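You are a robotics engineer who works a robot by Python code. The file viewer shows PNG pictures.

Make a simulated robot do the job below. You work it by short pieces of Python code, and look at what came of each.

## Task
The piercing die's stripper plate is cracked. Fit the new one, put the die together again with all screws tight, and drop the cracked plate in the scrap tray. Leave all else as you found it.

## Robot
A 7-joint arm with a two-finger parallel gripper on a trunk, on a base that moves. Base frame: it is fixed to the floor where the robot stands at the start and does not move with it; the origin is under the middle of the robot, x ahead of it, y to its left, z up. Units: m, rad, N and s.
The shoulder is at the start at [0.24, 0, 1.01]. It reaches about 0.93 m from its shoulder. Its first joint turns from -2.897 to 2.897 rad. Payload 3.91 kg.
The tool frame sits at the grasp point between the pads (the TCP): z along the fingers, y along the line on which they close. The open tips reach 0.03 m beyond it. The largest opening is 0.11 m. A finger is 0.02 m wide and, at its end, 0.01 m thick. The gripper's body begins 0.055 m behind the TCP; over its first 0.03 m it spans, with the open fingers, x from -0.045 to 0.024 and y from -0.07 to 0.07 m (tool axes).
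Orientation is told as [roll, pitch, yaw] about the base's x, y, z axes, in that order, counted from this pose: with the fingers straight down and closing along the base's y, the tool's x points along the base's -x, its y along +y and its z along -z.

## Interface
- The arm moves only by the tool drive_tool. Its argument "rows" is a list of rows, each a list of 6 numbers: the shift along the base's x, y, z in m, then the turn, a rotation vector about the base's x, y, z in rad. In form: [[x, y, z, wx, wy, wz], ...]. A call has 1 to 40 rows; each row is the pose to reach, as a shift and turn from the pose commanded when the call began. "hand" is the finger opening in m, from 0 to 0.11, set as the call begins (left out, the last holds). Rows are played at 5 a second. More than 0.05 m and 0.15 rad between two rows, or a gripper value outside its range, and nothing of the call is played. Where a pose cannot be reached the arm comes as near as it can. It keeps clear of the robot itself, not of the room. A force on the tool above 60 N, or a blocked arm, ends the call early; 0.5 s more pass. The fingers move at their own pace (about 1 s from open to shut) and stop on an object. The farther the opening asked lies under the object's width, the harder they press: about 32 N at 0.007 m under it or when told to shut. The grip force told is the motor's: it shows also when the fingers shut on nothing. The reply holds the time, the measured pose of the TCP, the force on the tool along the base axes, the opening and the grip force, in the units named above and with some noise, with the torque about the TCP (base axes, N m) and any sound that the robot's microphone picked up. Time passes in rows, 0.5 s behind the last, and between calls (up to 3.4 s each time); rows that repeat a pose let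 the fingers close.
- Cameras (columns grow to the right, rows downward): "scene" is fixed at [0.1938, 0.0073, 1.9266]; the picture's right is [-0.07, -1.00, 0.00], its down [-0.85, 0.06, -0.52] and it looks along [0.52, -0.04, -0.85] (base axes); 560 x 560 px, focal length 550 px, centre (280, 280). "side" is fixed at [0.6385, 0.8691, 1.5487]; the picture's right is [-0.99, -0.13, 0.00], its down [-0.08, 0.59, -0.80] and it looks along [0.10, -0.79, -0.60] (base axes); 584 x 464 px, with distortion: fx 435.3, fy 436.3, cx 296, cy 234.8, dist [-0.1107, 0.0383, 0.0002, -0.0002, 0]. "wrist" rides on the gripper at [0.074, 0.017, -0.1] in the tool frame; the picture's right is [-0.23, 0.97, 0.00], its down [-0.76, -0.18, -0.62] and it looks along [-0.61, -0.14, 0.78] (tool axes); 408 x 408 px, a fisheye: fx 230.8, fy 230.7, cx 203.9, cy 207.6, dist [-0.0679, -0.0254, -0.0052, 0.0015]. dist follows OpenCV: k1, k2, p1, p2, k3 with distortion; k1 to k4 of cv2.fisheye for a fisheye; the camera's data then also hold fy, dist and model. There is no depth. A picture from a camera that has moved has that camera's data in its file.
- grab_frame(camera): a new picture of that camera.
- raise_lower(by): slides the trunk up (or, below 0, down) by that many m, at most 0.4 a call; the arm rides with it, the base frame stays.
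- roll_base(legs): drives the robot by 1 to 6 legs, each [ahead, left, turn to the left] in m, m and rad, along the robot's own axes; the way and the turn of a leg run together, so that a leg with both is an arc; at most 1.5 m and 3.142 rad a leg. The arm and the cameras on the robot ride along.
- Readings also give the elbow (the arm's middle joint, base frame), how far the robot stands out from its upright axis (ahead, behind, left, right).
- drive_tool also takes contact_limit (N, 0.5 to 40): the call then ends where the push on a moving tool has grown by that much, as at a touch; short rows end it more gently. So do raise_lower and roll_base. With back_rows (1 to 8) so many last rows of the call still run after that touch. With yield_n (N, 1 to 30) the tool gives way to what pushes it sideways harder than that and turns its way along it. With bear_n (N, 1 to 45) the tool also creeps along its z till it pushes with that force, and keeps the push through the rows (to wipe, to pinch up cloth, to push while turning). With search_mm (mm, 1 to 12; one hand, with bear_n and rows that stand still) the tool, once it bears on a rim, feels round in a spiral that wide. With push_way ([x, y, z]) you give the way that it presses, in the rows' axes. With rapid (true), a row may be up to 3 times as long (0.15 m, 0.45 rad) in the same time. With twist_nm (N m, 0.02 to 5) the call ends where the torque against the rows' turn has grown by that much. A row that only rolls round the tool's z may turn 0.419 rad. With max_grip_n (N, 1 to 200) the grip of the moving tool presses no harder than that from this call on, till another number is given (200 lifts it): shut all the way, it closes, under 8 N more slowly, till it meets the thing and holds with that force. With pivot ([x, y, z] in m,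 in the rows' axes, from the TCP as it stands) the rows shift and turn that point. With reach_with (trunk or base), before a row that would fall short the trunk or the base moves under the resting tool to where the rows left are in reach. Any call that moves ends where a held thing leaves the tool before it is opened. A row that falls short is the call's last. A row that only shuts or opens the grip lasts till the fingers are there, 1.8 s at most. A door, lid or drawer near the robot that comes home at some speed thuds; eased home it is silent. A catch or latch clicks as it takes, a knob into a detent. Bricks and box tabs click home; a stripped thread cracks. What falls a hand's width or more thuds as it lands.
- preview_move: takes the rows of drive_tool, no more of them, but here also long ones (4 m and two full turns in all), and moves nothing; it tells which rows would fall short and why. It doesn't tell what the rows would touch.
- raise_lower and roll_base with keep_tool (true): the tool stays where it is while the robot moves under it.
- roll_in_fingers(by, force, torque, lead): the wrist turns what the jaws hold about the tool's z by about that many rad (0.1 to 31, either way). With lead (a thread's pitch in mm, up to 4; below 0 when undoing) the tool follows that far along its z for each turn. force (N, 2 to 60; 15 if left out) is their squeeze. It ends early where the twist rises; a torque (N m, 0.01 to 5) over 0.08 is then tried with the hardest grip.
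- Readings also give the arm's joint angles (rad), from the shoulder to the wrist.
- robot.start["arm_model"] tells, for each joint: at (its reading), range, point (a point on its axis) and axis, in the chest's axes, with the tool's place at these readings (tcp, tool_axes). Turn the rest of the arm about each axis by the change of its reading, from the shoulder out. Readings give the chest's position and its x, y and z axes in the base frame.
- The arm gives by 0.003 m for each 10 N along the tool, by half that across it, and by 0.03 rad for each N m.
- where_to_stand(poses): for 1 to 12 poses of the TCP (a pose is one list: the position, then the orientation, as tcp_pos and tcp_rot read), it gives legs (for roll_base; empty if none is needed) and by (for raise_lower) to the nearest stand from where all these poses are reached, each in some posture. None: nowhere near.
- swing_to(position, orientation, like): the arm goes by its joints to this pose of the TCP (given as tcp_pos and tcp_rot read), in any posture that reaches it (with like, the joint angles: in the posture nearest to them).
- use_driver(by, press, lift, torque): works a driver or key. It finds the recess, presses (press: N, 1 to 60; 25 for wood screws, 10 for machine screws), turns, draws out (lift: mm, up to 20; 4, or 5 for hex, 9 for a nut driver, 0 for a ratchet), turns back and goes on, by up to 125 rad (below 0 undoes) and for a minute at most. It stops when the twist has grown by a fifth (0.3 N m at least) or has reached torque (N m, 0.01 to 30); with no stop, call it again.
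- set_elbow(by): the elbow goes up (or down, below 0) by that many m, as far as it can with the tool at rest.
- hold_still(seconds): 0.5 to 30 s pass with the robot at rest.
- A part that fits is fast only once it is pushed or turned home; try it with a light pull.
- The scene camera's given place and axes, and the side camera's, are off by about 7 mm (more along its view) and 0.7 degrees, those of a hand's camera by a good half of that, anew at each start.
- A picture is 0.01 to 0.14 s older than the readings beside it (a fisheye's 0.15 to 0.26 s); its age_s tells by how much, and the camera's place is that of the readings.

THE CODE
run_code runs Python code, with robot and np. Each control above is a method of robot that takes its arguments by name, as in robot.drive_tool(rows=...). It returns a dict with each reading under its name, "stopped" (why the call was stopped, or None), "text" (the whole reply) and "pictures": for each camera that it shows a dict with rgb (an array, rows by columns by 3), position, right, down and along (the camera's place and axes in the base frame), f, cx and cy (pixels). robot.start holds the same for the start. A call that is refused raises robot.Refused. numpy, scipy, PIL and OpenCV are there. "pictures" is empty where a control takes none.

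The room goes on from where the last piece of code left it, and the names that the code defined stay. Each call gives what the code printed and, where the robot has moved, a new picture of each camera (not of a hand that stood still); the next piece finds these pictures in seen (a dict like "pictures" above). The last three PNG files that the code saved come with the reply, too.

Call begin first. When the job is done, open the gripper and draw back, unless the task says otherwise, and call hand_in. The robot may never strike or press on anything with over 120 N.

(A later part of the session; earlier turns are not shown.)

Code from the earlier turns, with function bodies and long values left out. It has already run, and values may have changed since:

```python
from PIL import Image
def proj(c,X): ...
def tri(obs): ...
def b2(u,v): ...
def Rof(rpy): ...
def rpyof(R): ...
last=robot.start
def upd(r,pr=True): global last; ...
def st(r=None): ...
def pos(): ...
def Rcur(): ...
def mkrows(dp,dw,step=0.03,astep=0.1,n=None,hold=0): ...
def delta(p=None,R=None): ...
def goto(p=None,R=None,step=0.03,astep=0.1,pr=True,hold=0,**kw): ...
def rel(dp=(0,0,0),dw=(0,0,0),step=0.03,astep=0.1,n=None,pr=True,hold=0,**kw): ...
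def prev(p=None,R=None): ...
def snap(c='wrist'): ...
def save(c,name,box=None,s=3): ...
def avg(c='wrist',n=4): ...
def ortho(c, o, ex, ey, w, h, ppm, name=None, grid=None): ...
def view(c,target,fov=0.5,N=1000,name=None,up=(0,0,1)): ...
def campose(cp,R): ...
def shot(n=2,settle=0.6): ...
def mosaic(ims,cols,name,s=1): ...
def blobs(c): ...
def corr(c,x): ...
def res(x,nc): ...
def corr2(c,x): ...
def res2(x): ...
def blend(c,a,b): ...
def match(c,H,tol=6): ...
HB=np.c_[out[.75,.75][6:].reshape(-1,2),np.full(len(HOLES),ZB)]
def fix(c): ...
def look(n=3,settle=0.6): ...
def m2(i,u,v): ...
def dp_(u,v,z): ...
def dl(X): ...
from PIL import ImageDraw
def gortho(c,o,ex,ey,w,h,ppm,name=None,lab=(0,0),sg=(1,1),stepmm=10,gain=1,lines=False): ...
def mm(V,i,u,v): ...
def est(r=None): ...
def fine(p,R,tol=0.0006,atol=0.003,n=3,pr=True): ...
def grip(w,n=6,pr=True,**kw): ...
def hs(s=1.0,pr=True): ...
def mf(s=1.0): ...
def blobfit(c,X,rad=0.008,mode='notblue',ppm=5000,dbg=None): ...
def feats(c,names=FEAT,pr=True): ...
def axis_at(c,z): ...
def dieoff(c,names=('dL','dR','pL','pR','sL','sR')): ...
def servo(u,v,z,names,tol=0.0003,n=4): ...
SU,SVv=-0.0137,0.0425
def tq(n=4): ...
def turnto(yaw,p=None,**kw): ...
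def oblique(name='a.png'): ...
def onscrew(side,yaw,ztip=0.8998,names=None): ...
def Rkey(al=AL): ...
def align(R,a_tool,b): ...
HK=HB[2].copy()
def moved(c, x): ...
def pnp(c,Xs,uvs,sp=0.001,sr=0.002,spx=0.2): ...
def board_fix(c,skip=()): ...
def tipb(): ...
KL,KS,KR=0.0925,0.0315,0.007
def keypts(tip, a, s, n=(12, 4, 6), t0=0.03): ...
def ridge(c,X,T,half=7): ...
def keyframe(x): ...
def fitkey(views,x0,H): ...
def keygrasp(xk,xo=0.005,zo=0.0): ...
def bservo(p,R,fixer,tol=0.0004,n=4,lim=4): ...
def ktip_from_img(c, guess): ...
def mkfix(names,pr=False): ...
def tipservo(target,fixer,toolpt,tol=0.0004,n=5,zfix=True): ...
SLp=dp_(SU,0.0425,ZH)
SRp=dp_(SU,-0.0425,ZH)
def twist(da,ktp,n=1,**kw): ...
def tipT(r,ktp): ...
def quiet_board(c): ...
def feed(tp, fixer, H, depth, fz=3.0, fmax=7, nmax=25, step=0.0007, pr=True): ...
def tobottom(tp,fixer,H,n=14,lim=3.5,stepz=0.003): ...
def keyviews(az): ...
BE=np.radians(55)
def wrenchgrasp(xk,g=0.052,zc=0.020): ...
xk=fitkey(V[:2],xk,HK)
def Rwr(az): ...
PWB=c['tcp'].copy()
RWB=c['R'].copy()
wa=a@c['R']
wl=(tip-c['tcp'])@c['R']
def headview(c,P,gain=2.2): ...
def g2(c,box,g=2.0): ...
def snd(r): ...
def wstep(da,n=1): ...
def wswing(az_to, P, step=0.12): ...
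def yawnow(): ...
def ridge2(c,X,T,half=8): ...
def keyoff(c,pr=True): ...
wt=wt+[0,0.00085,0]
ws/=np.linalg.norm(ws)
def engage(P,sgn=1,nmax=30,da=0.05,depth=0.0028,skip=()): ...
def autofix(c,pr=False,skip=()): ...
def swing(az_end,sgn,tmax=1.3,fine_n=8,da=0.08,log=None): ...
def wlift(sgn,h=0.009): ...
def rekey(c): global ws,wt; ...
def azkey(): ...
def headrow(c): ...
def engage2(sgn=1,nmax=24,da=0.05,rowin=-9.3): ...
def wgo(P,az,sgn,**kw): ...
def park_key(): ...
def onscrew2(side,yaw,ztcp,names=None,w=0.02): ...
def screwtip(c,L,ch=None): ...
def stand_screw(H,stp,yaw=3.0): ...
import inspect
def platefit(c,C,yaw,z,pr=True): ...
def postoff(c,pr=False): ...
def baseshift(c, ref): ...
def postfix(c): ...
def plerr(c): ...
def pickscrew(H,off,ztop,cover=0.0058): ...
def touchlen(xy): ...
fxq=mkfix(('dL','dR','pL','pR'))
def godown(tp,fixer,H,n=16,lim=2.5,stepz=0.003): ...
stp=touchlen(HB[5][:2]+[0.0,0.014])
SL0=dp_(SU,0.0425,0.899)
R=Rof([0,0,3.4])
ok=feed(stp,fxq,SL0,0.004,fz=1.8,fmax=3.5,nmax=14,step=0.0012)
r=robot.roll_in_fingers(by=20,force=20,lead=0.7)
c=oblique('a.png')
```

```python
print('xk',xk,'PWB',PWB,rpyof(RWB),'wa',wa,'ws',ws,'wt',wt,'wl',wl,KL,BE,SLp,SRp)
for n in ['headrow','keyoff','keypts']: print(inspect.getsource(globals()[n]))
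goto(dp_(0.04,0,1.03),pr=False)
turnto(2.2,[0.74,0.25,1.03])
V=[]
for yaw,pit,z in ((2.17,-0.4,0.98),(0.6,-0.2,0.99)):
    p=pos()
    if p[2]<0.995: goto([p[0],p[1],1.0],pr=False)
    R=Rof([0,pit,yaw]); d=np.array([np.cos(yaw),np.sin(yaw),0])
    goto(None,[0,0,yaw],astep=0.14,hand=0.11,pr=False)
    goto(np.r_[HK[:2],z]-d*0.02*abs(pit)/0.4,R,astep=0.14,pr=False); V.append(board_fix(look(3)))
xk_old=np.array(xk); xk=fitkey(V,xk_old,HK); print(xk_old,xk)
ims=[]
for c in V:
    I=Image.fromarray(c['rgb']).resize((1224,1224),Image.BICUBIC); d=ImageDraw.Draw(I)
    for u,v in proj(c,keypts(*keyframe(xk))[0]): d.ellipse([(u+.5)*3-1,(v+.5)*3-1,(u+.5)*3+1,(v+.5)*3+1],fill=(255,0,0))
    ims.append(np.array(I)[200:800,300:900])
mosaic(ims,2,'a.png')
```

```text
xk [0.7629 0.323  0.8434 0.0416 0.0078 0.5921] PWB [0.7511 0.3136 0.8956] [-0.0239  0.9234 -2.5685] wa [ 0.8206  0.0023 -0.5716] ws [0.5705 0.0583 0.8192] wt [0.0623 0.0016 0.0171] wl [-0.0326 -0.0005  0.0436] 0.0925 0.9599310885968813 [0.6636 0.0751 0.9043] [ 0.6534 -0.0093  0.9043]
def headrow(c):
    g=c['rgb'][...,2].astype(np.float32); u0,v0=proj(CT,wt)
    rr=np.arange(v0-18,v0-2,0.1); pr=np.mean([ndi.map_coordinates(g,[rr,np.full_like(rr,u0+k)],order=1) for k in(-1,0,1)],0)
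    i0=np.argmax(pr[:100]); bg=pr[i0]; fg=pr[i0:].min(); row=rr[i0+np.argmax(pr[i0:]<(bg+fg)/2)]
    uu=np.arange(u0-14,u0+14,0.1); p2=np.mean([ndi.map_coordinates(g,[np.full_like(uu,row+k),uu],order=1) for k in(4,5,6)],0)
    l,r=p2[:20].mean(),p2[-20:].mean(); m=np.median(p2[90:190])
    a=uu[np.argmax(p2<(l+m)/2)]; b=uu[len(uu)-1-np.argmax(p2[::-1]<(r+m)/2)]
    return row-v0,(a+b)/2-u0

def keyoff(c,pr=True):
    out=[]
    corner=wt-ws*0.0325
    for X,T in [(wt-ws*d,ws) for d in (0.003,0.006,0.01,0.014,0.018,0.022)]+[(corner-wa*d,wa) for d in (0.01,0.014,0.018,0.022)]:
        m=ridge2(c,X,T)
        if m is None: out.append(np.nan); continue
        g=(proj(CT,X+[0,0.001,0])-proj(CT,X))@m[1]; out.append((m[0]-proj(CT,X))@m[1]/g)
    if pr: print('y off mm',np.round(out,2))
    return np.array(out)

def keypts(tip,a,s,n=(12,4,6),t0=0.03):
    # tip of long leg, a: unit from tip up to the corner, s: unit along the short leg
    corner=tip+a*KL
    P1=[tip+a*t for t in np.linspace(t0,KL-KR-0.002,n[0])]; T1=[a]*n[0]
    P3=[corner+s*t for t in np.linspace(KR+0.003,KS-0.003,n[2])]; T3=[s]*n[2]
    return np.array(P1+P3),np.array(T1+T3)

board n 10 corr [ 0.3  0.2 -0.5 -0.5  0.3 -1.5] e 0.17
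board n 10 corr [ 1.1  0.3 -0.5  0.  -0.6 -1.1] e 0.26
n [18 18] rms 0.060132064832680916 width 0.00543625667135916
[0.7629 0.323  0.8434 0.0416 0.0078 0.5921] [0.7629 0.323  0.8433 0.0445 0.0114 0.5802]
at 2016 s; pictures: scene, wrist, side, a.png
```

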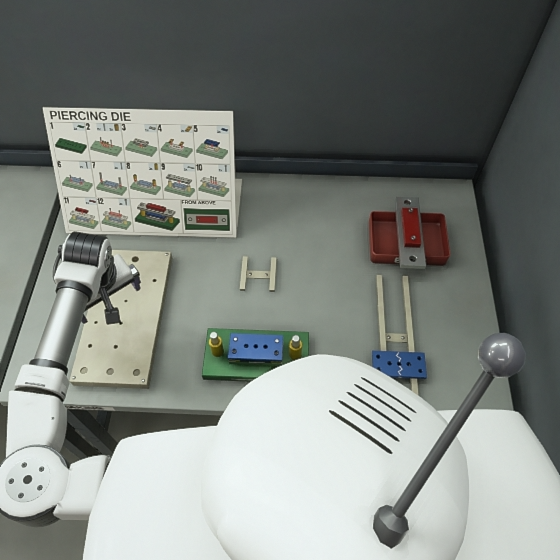

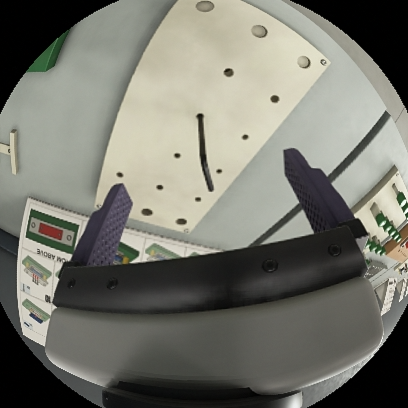

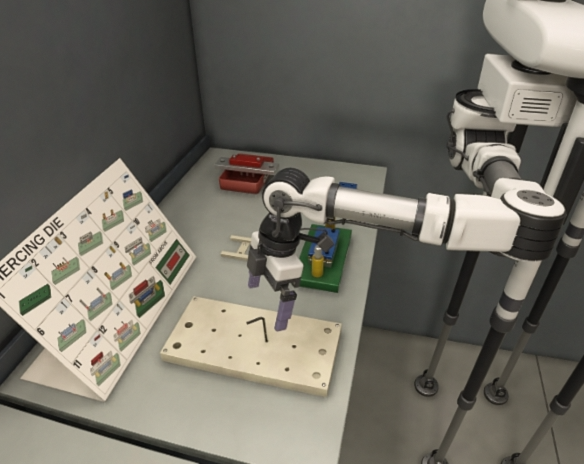

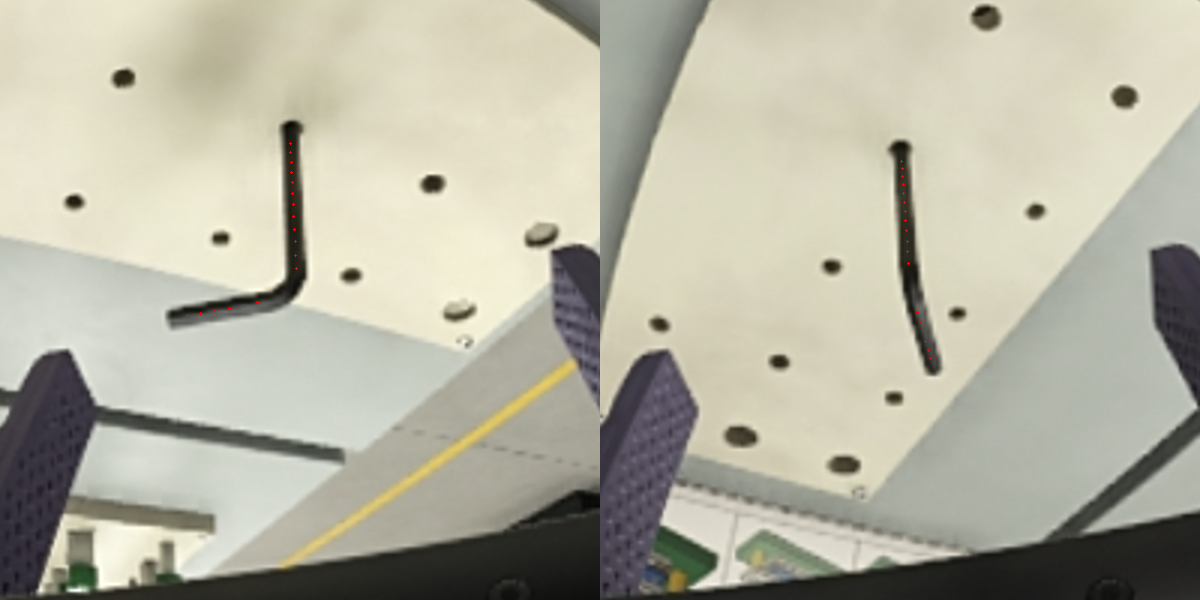

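```python
pw,Rw=wrenchgrasp(xk); tip,a,s=keyframe(xk); print(pw,rpyof(Rw))
goto([pos()[0],pos()[1],1.01],[0,0,0.6],pr=False)
turnto(xk[5]+np.pi,[pw[0]-s[0]*0.04,pw[1]-s[1]*0.04,1.02],hand=0.02)
goto(pw-s*0.04+[0,0,0.09],Rw,pr=False)
goto(pw-Rw[:,2]*0.035,Rw,step=0.012,contact_limit=4)
c=bservo(pw-Rw[:,2]*0.035,Rw,quiet_board,tol=0.001,n=2)
rel(pw-c['tcp'],step=0.005,contact_limit=3)
c=bservo(pw,Rw,quiet_board,tol=0.0005,n=4)
save(c,'a.png',(110,30,310,230),5)
```

```text
[0.7515 0.3146 0.896 ] [-0.0245  0.9163 -2.5809]
t 2028.4 pos [0.7268, 0.2971, 0.9175] rot [-0.025, 0.914, -2.579] F [-0.5, -0.6, -0.1] T [0.01, -0.04, -0.01] w 0.0202 g 0.1 stop: None
   >> joints allow a turn about the tool's z of: [1.047, -2.793]
  err [ 0.81  2.96 -0.97] [ 1.  -1.1 -0.9]
  err [-0.5   0.06 -0.94] [1.7 0.1 0.5]
t 2032.0 pos [0.7506, 0.3146, 0.8959] rot [-0.025, 0.912, -2.58] F [0.7, 0.4, -1.0] T [0.02, 0.01, -0.02] w 0.0202 g 0.1 stop: None
   >> joints allow a turn about the tool's z of: [4.887, -2.793]
  err [ 0.6   0.18 -0.35] [ 1.9 -1.6 -0.8]
  err [ 0.6   0.12 -0.41] [ 0.9 -1.  -0.4]
  err [-0.47  0.27  0.6 ] [ 0.9 -1.2 -0.9]
  err [-0.45  0.25  0.62] [ 0.7 -1.  -0.9]
at 2036 s; pictures: scene, wrist, side, a.png
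```

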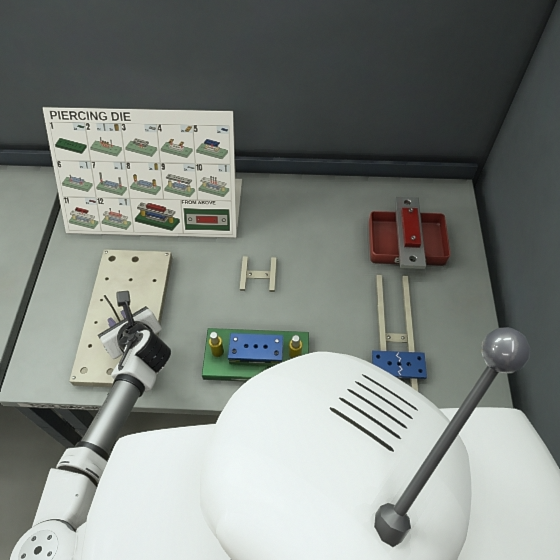

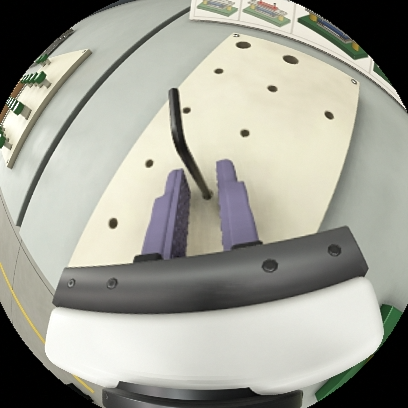

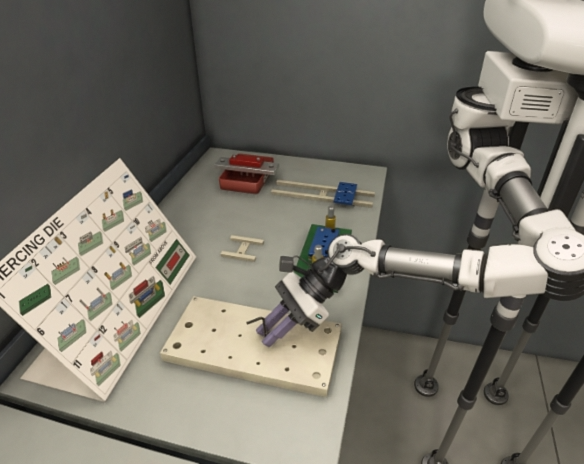

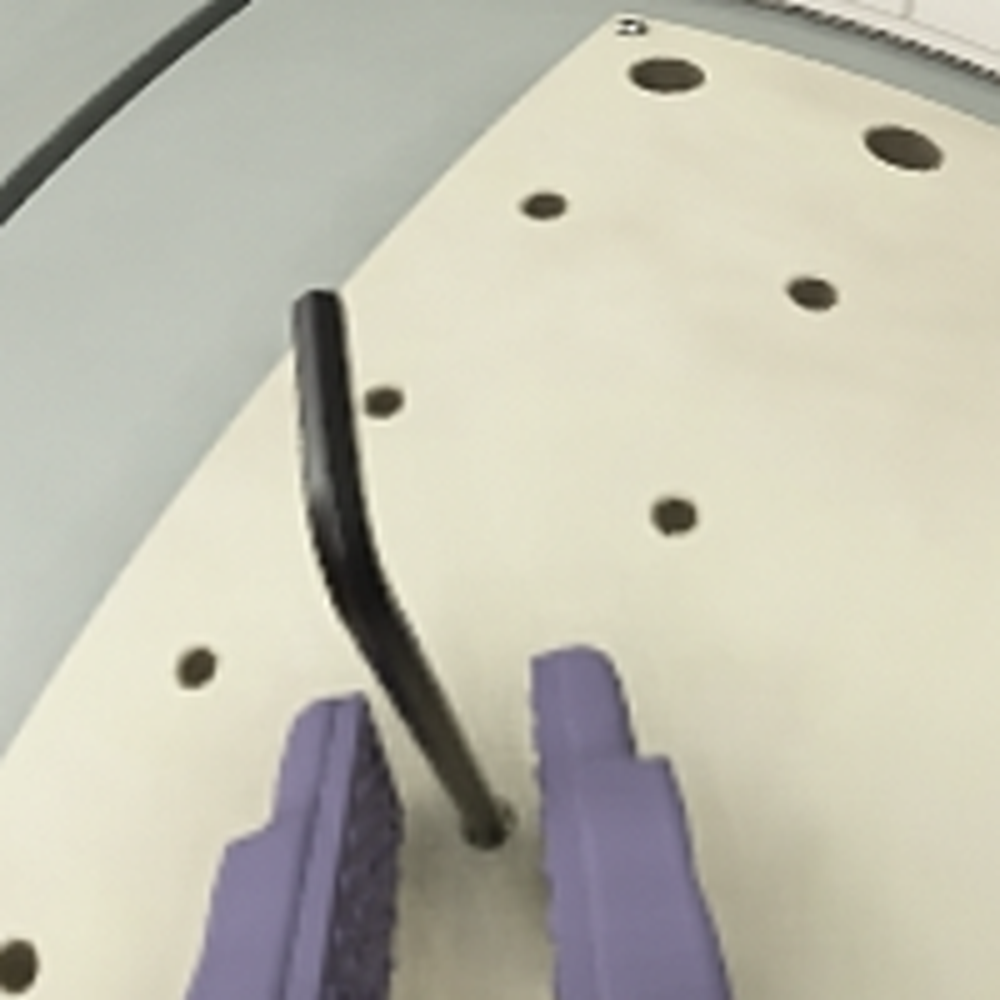

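```python
grip(0.0,8)
c=quiet_board(look(3)); PWB=c['tcp'].copy(); RWB=c['R'].copy(); R=RWB
wa=a@R; ws=s@R; wl=(tip-PWB)@R; wt=(tip+a*(KL+0.0005)+s*0.0325-PWB)@R
print(wa,ws,wt,wl,last['mean force'],last['grip_force'])
r=rel(a*0.028,step=0.002,contact_limit=6)
if not r['stopped']:
    rel((0,0,0.06),step=0.015,pr=False)
    goto([0.77,0.30,1.02],[0,0,3.4],pr=False)
    c=look(4); rekey(c); st()
    save(c,'a.png',(110,30,310,230),4)
```

```text
t 2038.1 pos [0.7508, 0.3145, 0.8964] rot [-0.025, 0.914, -2.579] F [0.1, 0.1, 0.5] T [0.01, 0.0, -0.02] w 0.0039 g 32.5 stop: None
   >> mean force: [-0.11, 0.01, -0.22]
   >> joints allow a turn about the tool's z of: [4.887, -2.793]
[ 0.8183 -0.     -0.5748] [0.5748 0.001  0.8183] [ 0.0612 -0.0004  0.0165] [-0.0336 -0.0004  0.0434] [0.17, 0.22, -0.28] 31.7
t 2041.8 pos [0.7534, 0.3164, 0.9249] rot [-0.025, 0.915, -2.578] F [0.5, -0.1, -0.2] T [0.0, -0.02, 0.0] w 0.0039 g 32.1 stop: None
   >> joints allow a turn about the tool's z of: [1.047, -2.793]
y off mm [0.05 0.15 0.1  0.19 0.14 0.23 0.05 0.05 0.05 0.11]
wt [ 0.0612 -0.0001  0.0165] ws [0.5747 0.006  0.8183]
t 2046.2 pos [0.7677, 0.299, 1.02] rot [0.004, 0.005, -2.887] F [0.2, 0.5, 0.3] T [-0.03, 0.0, -0.01] w 0.0039 g 32.3 stop: None
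   >> mean force: [-0.14, 0.04, -0.35]
at 2046 s; pictures: scene, wrist, side, a.png
```

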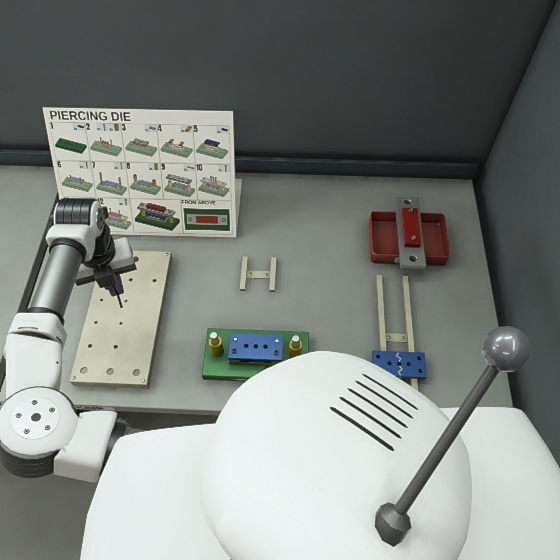

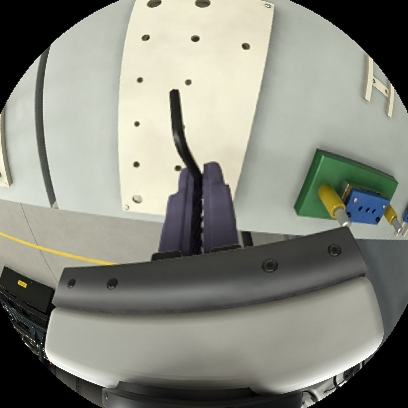

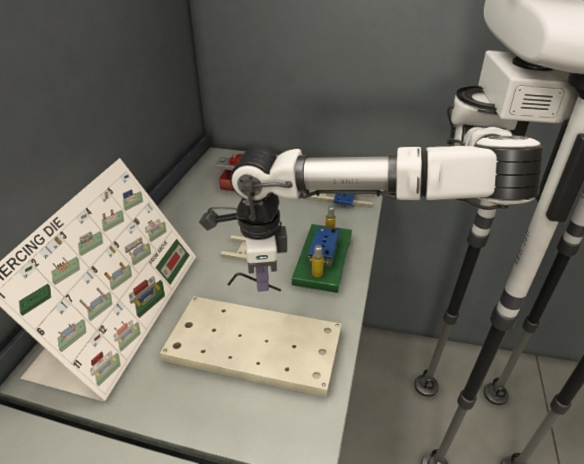

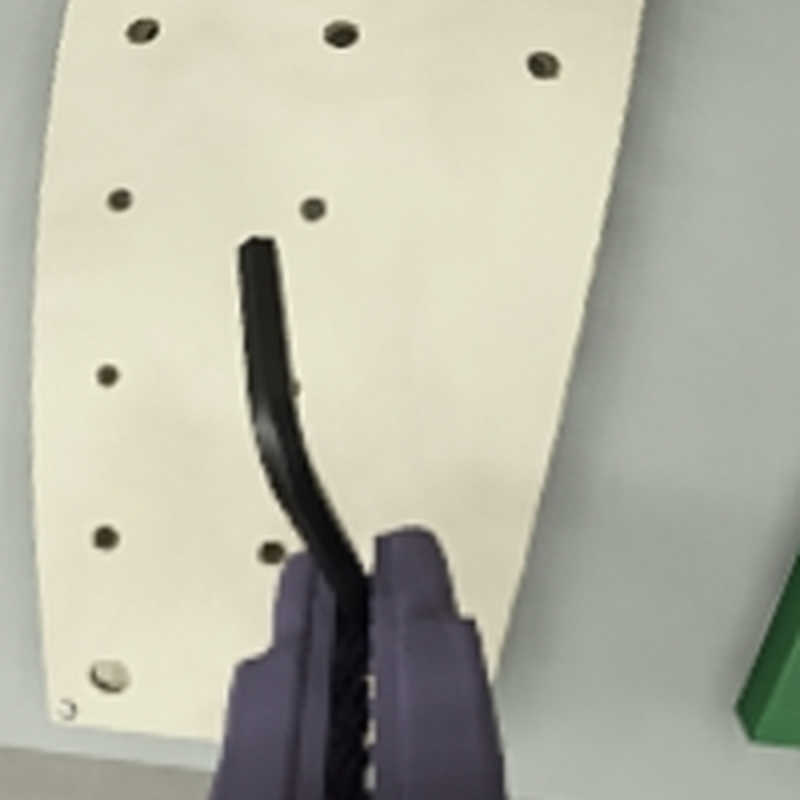

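```python
R=Rwr(3.6)
goto(SLp+[0,0,0.10]-R@wt,R,pr=False)
wswing(5.25,SLp+[0,0,0.075])
R=Rwr(5.25); goto(SLp+[0,0,0.015]-R@wt,R,step=0.01,contact_limit=4); print(last['joint angles'])
ok=wgo(SLp,5.25,-1); print(ok)
save(look(3),'a.png',(110,30,270,190),6)
```

```text
t 2055.9 pos [0.6846, 0.0407, 0.9683] rot [-0.01, -0.614, -1.029] F [0.2, 0.0, -0.6] T [0.01, 0.01, 0.02] w 0.0039 g 32.0 stop: None
   >> joints allow a turn about the tool's z of: [5.585, -0.175]
[-1.747, 1.911, 1.74, 2.389, 1.042, 0.686, -2.452]
  tip err [-0.58  1.   -1.39] [-0.01, -0.614, -1.029]
  tip err [ 0.54 -0.33  0.26] [-0.01, -0.614, -1.029]
  tip err [ 0.12 -1.21 -0.82] [-0.01, -0.614, -1.029]
  tip err [-0.23  0.5   0.61] [-0.01, -0.614, -1.029]
   az 5.25 row -13.9 du -0.6 zc 0.0 [ 0.   0.  -0.3] Tz 0.01
   az 5.25 row -13.9 du -0.5 zc -0.7 [-0.2 -0.  -0.3] Tz -0.00
   az 5.25 row -12.5 du -0.5 zc -1.4 [-0.4  0.5  1.1] Tz 0.02
   az 5.25 row -12.4 du -0.3 zc -2.1 [-0.   1.9  2.4] Tz 0.03
   az 5.20 row -12.1 du 0.6 zc -2.3 [1.2 1.3 2.2] Tz 0.01
   az 5.15 row -12.2 du 0.5 zc -2.5 [0.4 1.4 2.7] Tz -0.05
   az 5.09 row -12.2 du 0.3 zc -2.5 [0.  0.2 3.9] Tz 0.01
   az 5.05 row -12.2 du 0.3 zc -2.2 [-0.   1.9  2.4] Tz -0.00
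   az 5.00 row -12.1 du 0.0 zc -2.4 [ 0.1 -0.5  1.6] Tz 0.04
   az 4.95 row -12.2 du 0.3 zc -2.6 [ 0.6 -0.8  3.8] Tz 0.02
   az 4.91 row -12.1 du -0.1 zc -2.6 [-1.4 -0.4  2.9] Tz 0.02
   az 4.85 row -12.1 du -0.1 zc -2.6 [-0.7 -0.1  2.9] Tz -0.04
   az 4.79 row -12.0 du -0.6 zc -2.6 [ 0.2 -1.4  2.9] Tz 0.02
   az 4.75 row -11.8 du -0.1 zc -2.6 [ 0.6 -1.7  3. ] Tz -0.02
   az 4.70 row -11.8 du -3.3 zc -2.6 [ 0.3 -1.3  2.6] Tz 0.02
   az 4.66 row -9.5 du -0.7 zc -2.6 [ 0.9 -1.5  3.2] Tz -0.01
   az 4.60 row -16.9 du -3.7 zc -2.6 [-1.2 -0.6  1.5] Tz -0.01
   az 4.60 row -16.9 du -3.9 zc -3.3 [ 1.3 -0.9  2.9] Tz 0.01
   az 4.55 row -15.0 du -3.0 zc -3.3 [ 1.  -1.1  3.9] Tz -0.02
   az 4.50 row -16.9 du -3.1 zc -3.0 [ 0.6 -0.5 -0.2] Tz -0.02
   az 4.50 row -17.0 du -3.0 zc -3.7 [ 0.7 -0.2 -0.6] Tz 0.03
   az 4.50 row -17.0 du -2.8 zc -4.4 [2.3 1.4 1.1] Tz 0.01
   az 4.50 row -16.0 du -2.8 zc -5.1 [ 2.2 -0.1  2.7] Tz -0.01
   az 4.45 row -17.0 du -3.1 zc -5.1 [ 1.1 -0.2 -0. ] Tz 0.05
False
at 2089 s; pictures: scene, wrist, side, a.png
```

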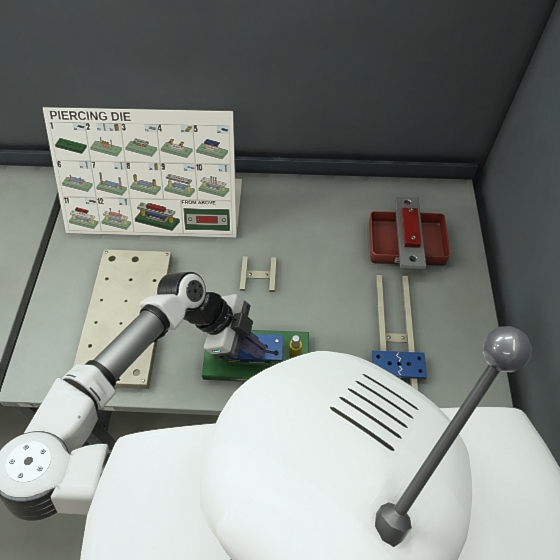

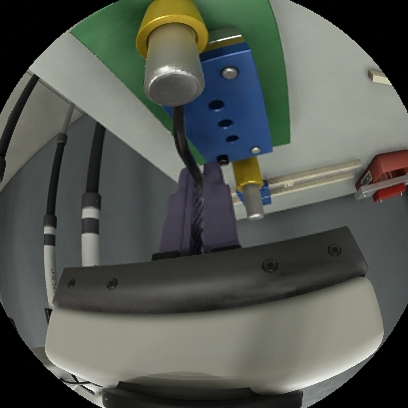

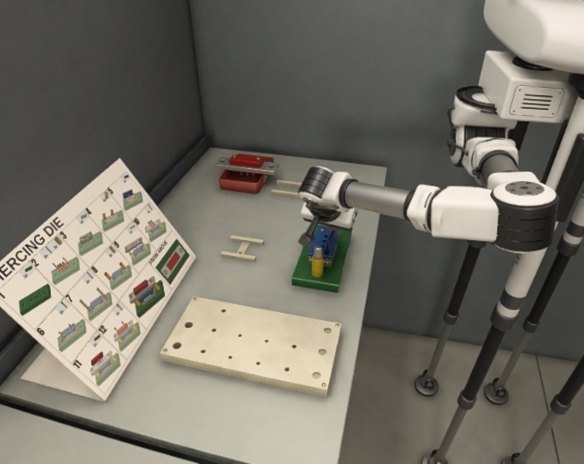

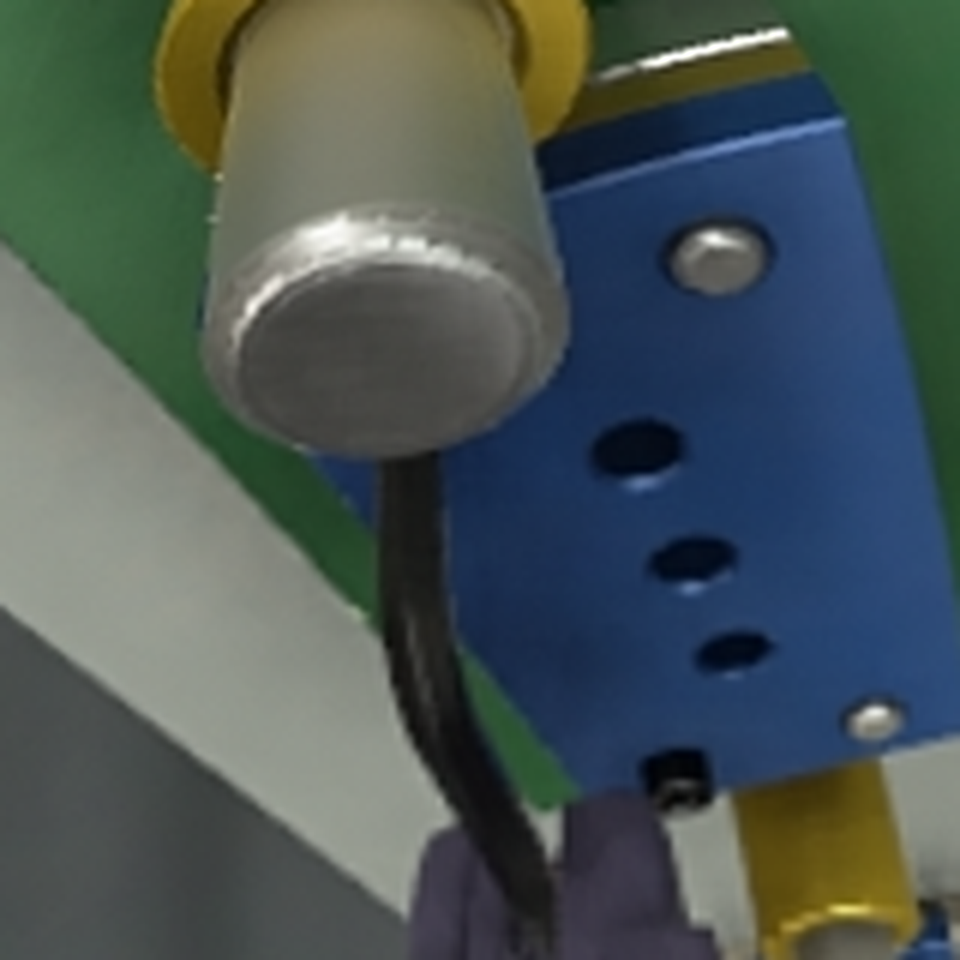

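```python
fxk=mkfix(('dL','dR','pL','pR'),pr=True)
def tiprel(P,fx=fxk):
    c=fx(look(2,0.7)); t=(c['tcp']+c['R']@wt-P)*1000; print('tip',np.round(t,2),last['mean force'],'Tz %.2f'%tipT(last,wt)[2],'az %.3f'%azkey()); return t
t=tiprel(SLp)
for i in range(4):
    f=np.array(last['mean force'])
    if f[2]>2.5: break
    rel([f[0]*0.00012,f[1]*0.00012,-0.0007],pr=False); t=tiprel(SLp)
```

```text
die corr [ 0.1 -0.7  0.4  0.3  0.1 -1.3] e 0.38
tip [-2.14  0.08 -3.25] [2.44, -0.98, 2.52] Tz -0.04 az 4.451
at 2090 s; pictures: scene, wrist, side
```

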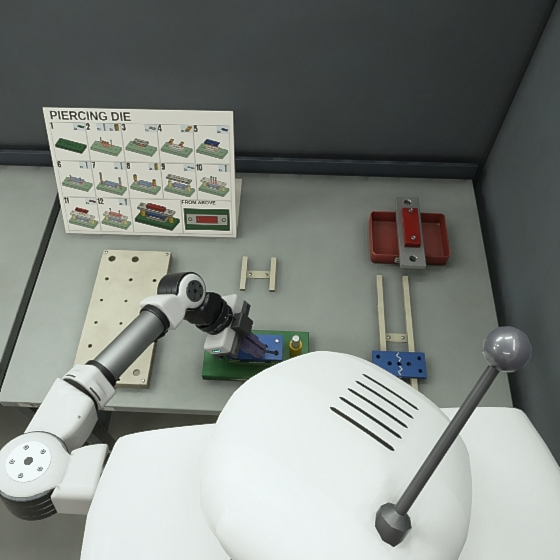

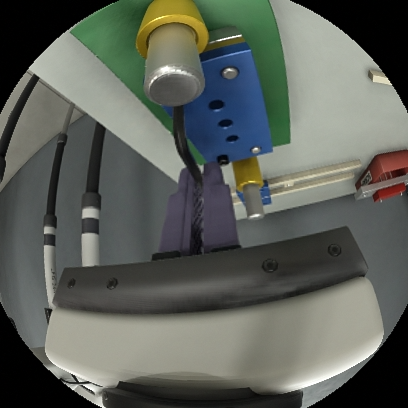

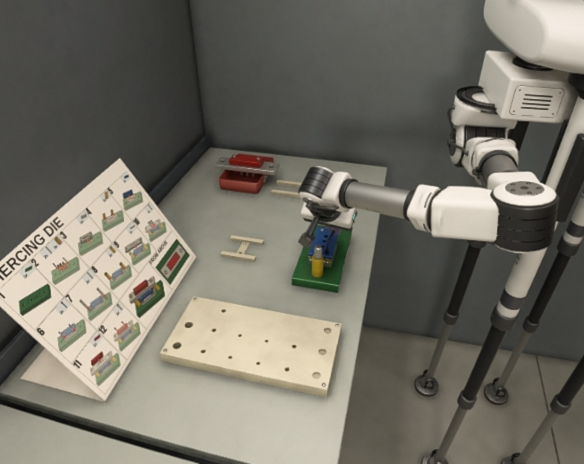

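```python
for i in range(4):
    f=np.array(last['mean force'])
    rel([f[0]*0.0002+0.0002,f[1]*0.0002,(f[2]-3)*0.0002],pr=False); t=tiprel(SLp)
    if np.linalg.norm(last['mean force'][:2])<0.8: break
LOGL=[]
swing(3.9,-1,tmax=0.9,fine_n=6,da=0.08,log=LOGL)
tiprel(SLp)
save(look(3),'a.png',(110,30,270,190),6)
```

```text
die corr [ 0.3 -0.7  0.4  0.3  0.1 -0.6] e 0.41
tip [-2.07 -0.05 -3.32] [0.94, -0.39, 3.25] Tz -0.00 az 4.450
die corr [ 0.3 -0.8  0.4  0.3  0.1 -0.8] e 0.41
tip [-2.07 -0.06 -3.34] [1.02, -0.65, 3.17] Tz -0.02 az 4.450
die corr [ 0.3 -0.8  0.3  0.3  0.1 -0.7] e 0.42
tip [-2.05 -0.07 -3.34] [1.15, -0.82, 3.08] Tz 0.04 az 4.450
die corr [ 0.3 -1.   0.2  0.4  0.  -1.2] e 0.53
tip [-1.45 -0.16 -3.39] [-0.24, -0.8, 3.0] Tz 0.06 az 4.451
az 4.425 Ttip [-0.04  0.05 -0.01] F [1.4, 0.4, 3.7] w 0.0038  
az 4.398 Ttip [-0.06 -0.02  0.  ] F [-0.5, -0.1, 3.6] w 0.0038  
az 4.368 Ttip [ 0.01 -0.01  0.02] F [-0.1, -1.3, 3.2] w 0.0038  
az 4.339 Ttip [-0.07  0.09  0.2 ] F [1.8, 0.2, 3.0] w 0.0038  
az 4.314 Ttip [-0.07  0.11  0.31] F [2.4, -0.2, 3.1] w 0.0039  
az 4.289 Ttip [-0.13  0.09  0.35] F [1.7, -0.3, 3.6] w 0.0039  
az 4.209 Ttip [-0.1   0.2   0.36] F [3.2, -0.8, 3.4] w 0.0039  
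az 4.124 Ttip [-0.08  0.17  0.39] F [3.3, -0.2, 3.0] w 0.0039  
az 4.044 Ttip [-0.04  0.09  0.25] F [2.7, -0.9, 3.1] w 0.0039  
az 3.966 Ttip [-0.18  0.11  0.41] F [2.1, 0.9, 1.1] w 0.0039  
az 3.909 Ttip [-0.17  0.3   0.5 ] F [3.4, -1.2, 3.2] w 0.0039  
die corr [ 0.3 -1.6 -0.8  0.2  0.2 -0.8] e 0.40
tip [-0.82 -0.91 -4.07] [2.45, -0.79, 2.43] Tz 0.42 az 3.900
at 2102 s; pictures: scene, wrist, side, a.png
```

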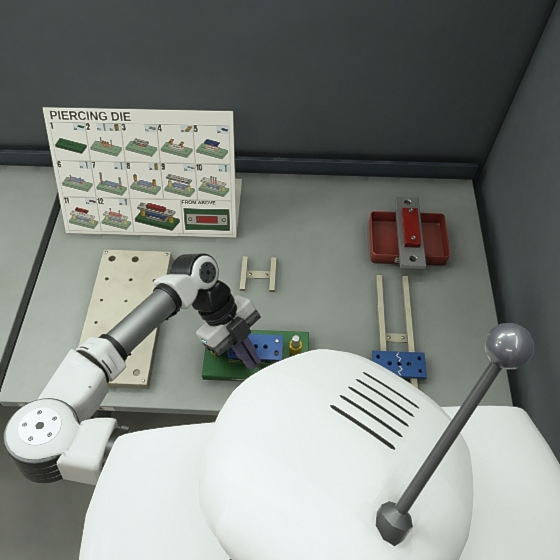

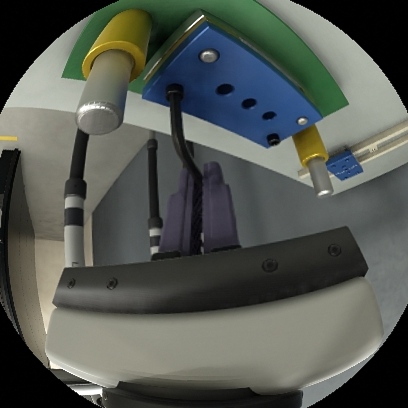

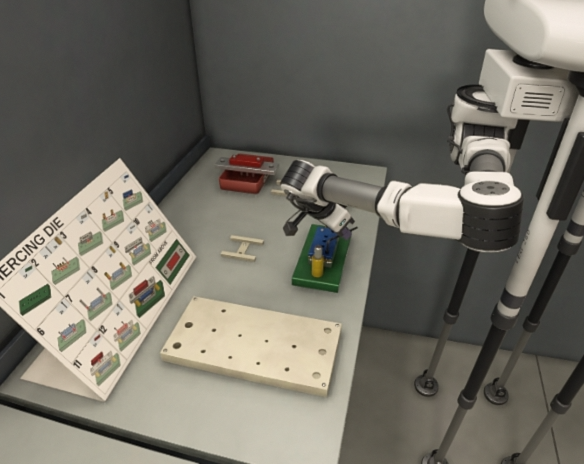

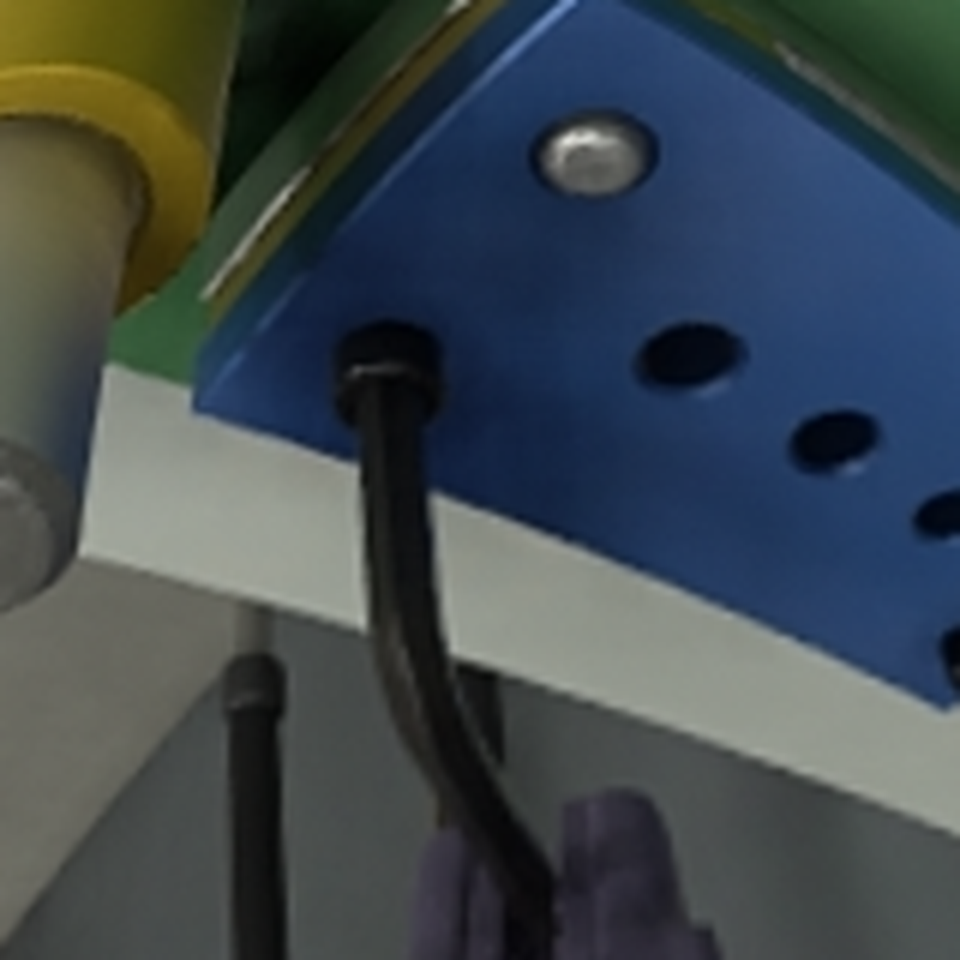

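```python
swing(2.3,-1,tmax=1.0,fine_n=0,da=0.08,log=LOGL)
tiprel(SLp,autofix); print(last['joint angles'])
save(look(3),'a.png',(110,30,270,190),6)
```

```text
az 3.824 Ttip [-0.11  0.25  0.42] F [1.6, -2.3, 7.0] w 0.0039  
az 3.744 Ttip [-0.03  0.19  0.5 ] F [2.1, -1.7, 3.3] w 0.0039  
az 3.666 Ttip [-0.09  0.23  0.58] F [3.2, 0.1, 1.8] w 0.0039  
az 3.582 Ttip [-0.02  0.2   0.56] F [1.2, -1.7, 3.3] w 0.0039  
az 3.506 Ttip [-0.08  0.42  0.64] F [5.9, -2.2, 2.0] w 0.0039  
az 3.423 Ttip [-0.    0.3   0.63] F [2.3, -3.4, 3.2] w 0.004  
az 3.345 Ttip [0.01 0.38 0.67] F [1.9, -3.8, 1.7] w 0.004  
az 3.263 Ttip [-0.01  0.2   0.52] F [0.5, -1.8, 1.3] w 0.004  
az 3.178 Ttip [0.   0.14 0.32] F [-0.3, -0.8, 3.9] w 0.004  
az 3.109 Ttip [0.06 0.36 0.72] F [0.3, -3.2, 2.9] w 0.0041  
az 3.032 Ttip [0.1  0.3  0.73] F [0.0, -4.1, 3.0] w 0.0041  
az 2.953 Ttip [0.09 0.28 0.81] F [1.9, -4.0, 1.1] w 0.0042  
az 2.876 Ttip [0.08 0.31 0.77] F [1.2, -3.3, 2.3] w 0.0042  
az 2.791 Ttip [0.13 0.32 0.74] F [0.5, -3.4, 3.1] w 0.0042  
az 2.713 Ttip [0.26 0.37 0.91] F [1.4, -5.4, 1.6] w 0.004  
az 2.630 Ttip [0.15 0.32 0.9 ] F [-0.7, -3.0, 2.9] w 0.004  
az 2.558 Ttip [0.24 0.22 0.88] F [-0.8, -4.3, 1.8] w 0.0041  
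az 2.475 Ttip [0.2  0.15 0.75] F [-2.2, -2.2, 2.2] w 0.004  
az 2.390 Ttip [0.13 0.23 0.57] F [0.2, -1.4, 3.0] w 0.004  
az 2.322 Ttip [0.25 0.17 0.99] F [-3.5, -2.5, 3.8] w 0.0047  
tip [-1.39 -0.85 -3.45] [-3.2, -2.85, 2.86] Tz 0.90 az 2.314
[-1.225, 1.901, 1.833, 2.265, 1.389, 1.777, -0.143]
at 2119 s; pictures: scene, wrist, side, a.png
```

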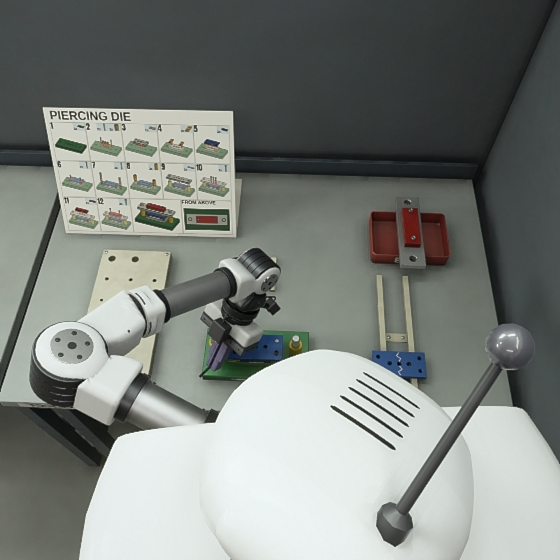

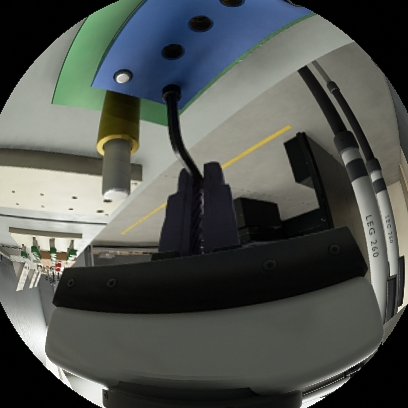

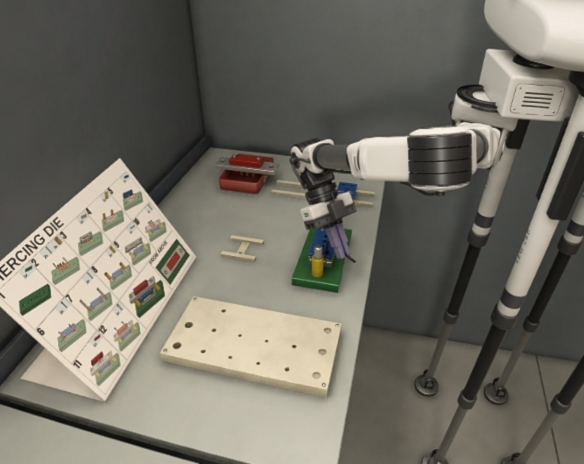

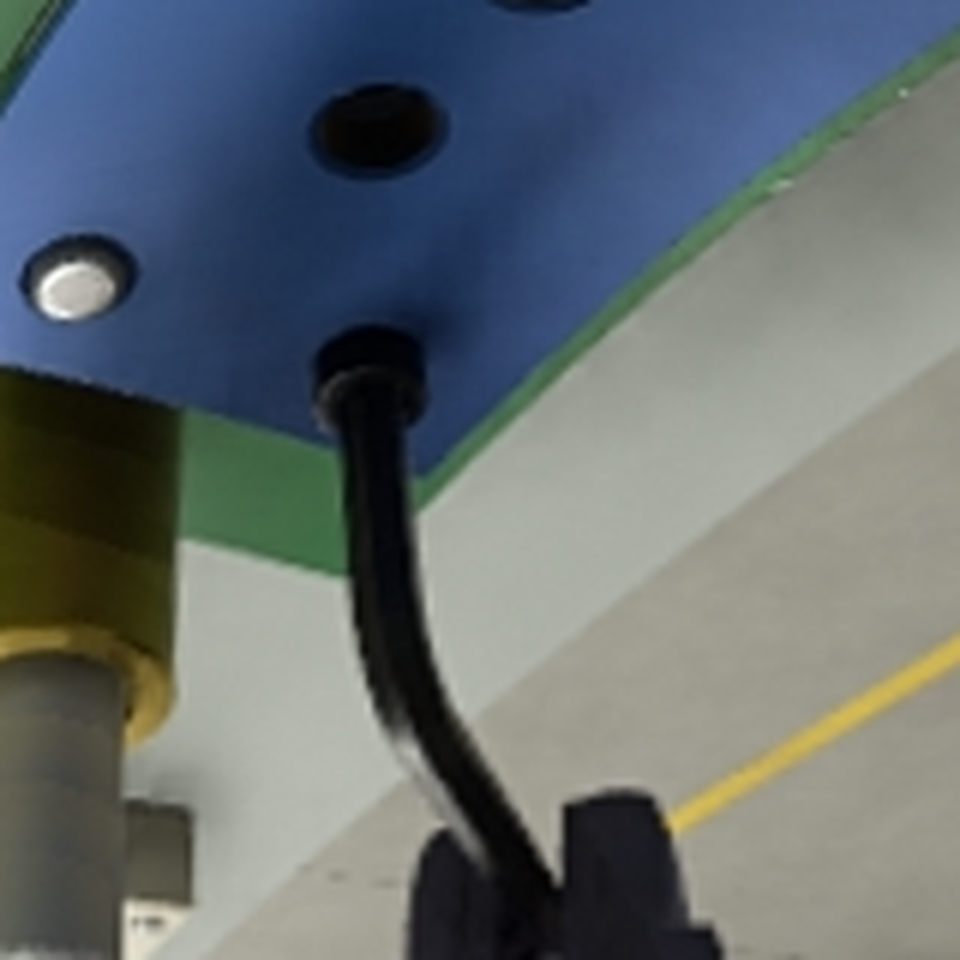

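```python
r=wlift(-1); print(r['stopped'],mf(0.6))
if not r['stopped']:
    rel((0,0,0.06),step=0.012,pr=False)
    c=look(4); rekey(c); print(last['width'],last['grip_force'])
    wswing(3.0,SLp+[0,0,0.08]); wswing(3.4,SRp+[0,0,0.08]); wswing(4.05,SRp+[0,0,0.07])
    c=look(4); rekey(c)
    R=Rwr(4.05); goto(SRp+[0,0,0.015]-R@wt,R,step=0.01,contact_limit=4); print(last['joint angles'])
    ok=wgo(SRp,4.05,-1); print(ok)
    save(look(3),'a.png',(110,30,270,190),6)
```

```text
stopped in row 6: the force on the tool changed by as much as was asked; the commanded pose now lies on the row's line, as far along as the tool got [ 0.31 -0.42  0.94]
at 2123 s; pictures: scene, wrist, side
```

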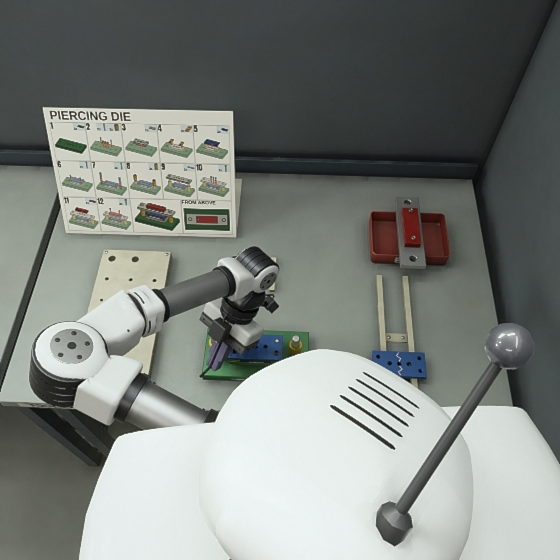

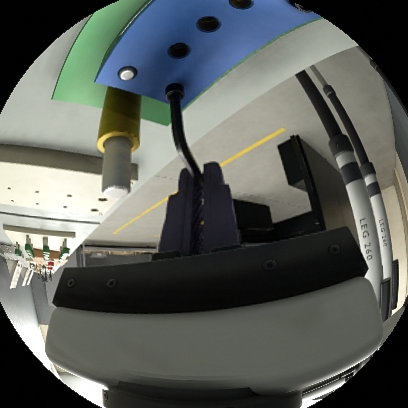

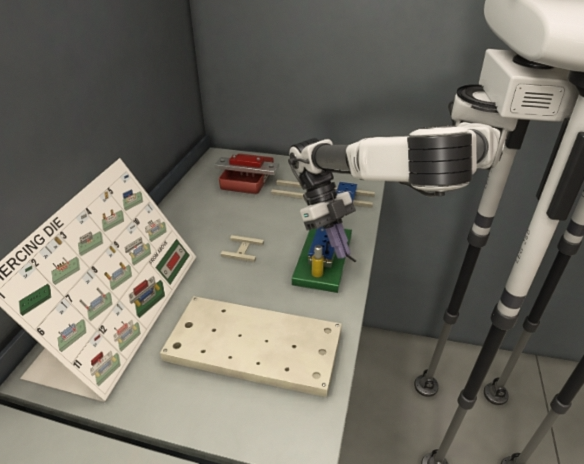

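```python
tiprel(SLp,autofix)
for i in range(4):
    Tz=np.mean([tipT(hs(0.5) if False else upd(robot.hold_still(seconds=0.5),False),wt)[2] for k in range(2)]); print('Tz',Tz,last['width'])
    if Tz<0.08: break
    twist(0.025,wt)
twist(0.025,wt)
for i in range(8):
    f=mf(0.6); rel([f[0]*0.00015,f[1]*0.00015,0.0012],pr=False); t=tiprel(SLp,autofix)
    if t[2]>3 or last['mean force'][2]<-6: break
```

```text
tip [ 0.23 -0.22 -2.31] [0.54, -0.46, 1.0] Tz 0.06 az 2.352
Tz 0.06583052204985637 0.0038
tip [-0.08 -0.23 -1.56] [1.3, -0.75, -3.01] Tz 0.06 az 2.371
tip [-0.16 -0.14 -1.32] [0.45, -0.4, -3.11] Tz 0.02 az 2.373
tip [ 0.05 -0.33  1.41] [0.46, -0.04, -0.32] Tz -0.02 az 2.369
tip [ 0.13 -0.54  2.51] [-0.23, -0.05, -0.21] Tz -0.02 az 2.369
tip [-0.04 -0.24  2.88] [0.11, 0.12, -0.36] Tz -0.04 az 2.369
tip [-0.13  0.16  4.23] [-0.36, 0.27, -0.12] Tz 0.00 az 2.369
at 2136 s; pictures: scene, wrist, side
```

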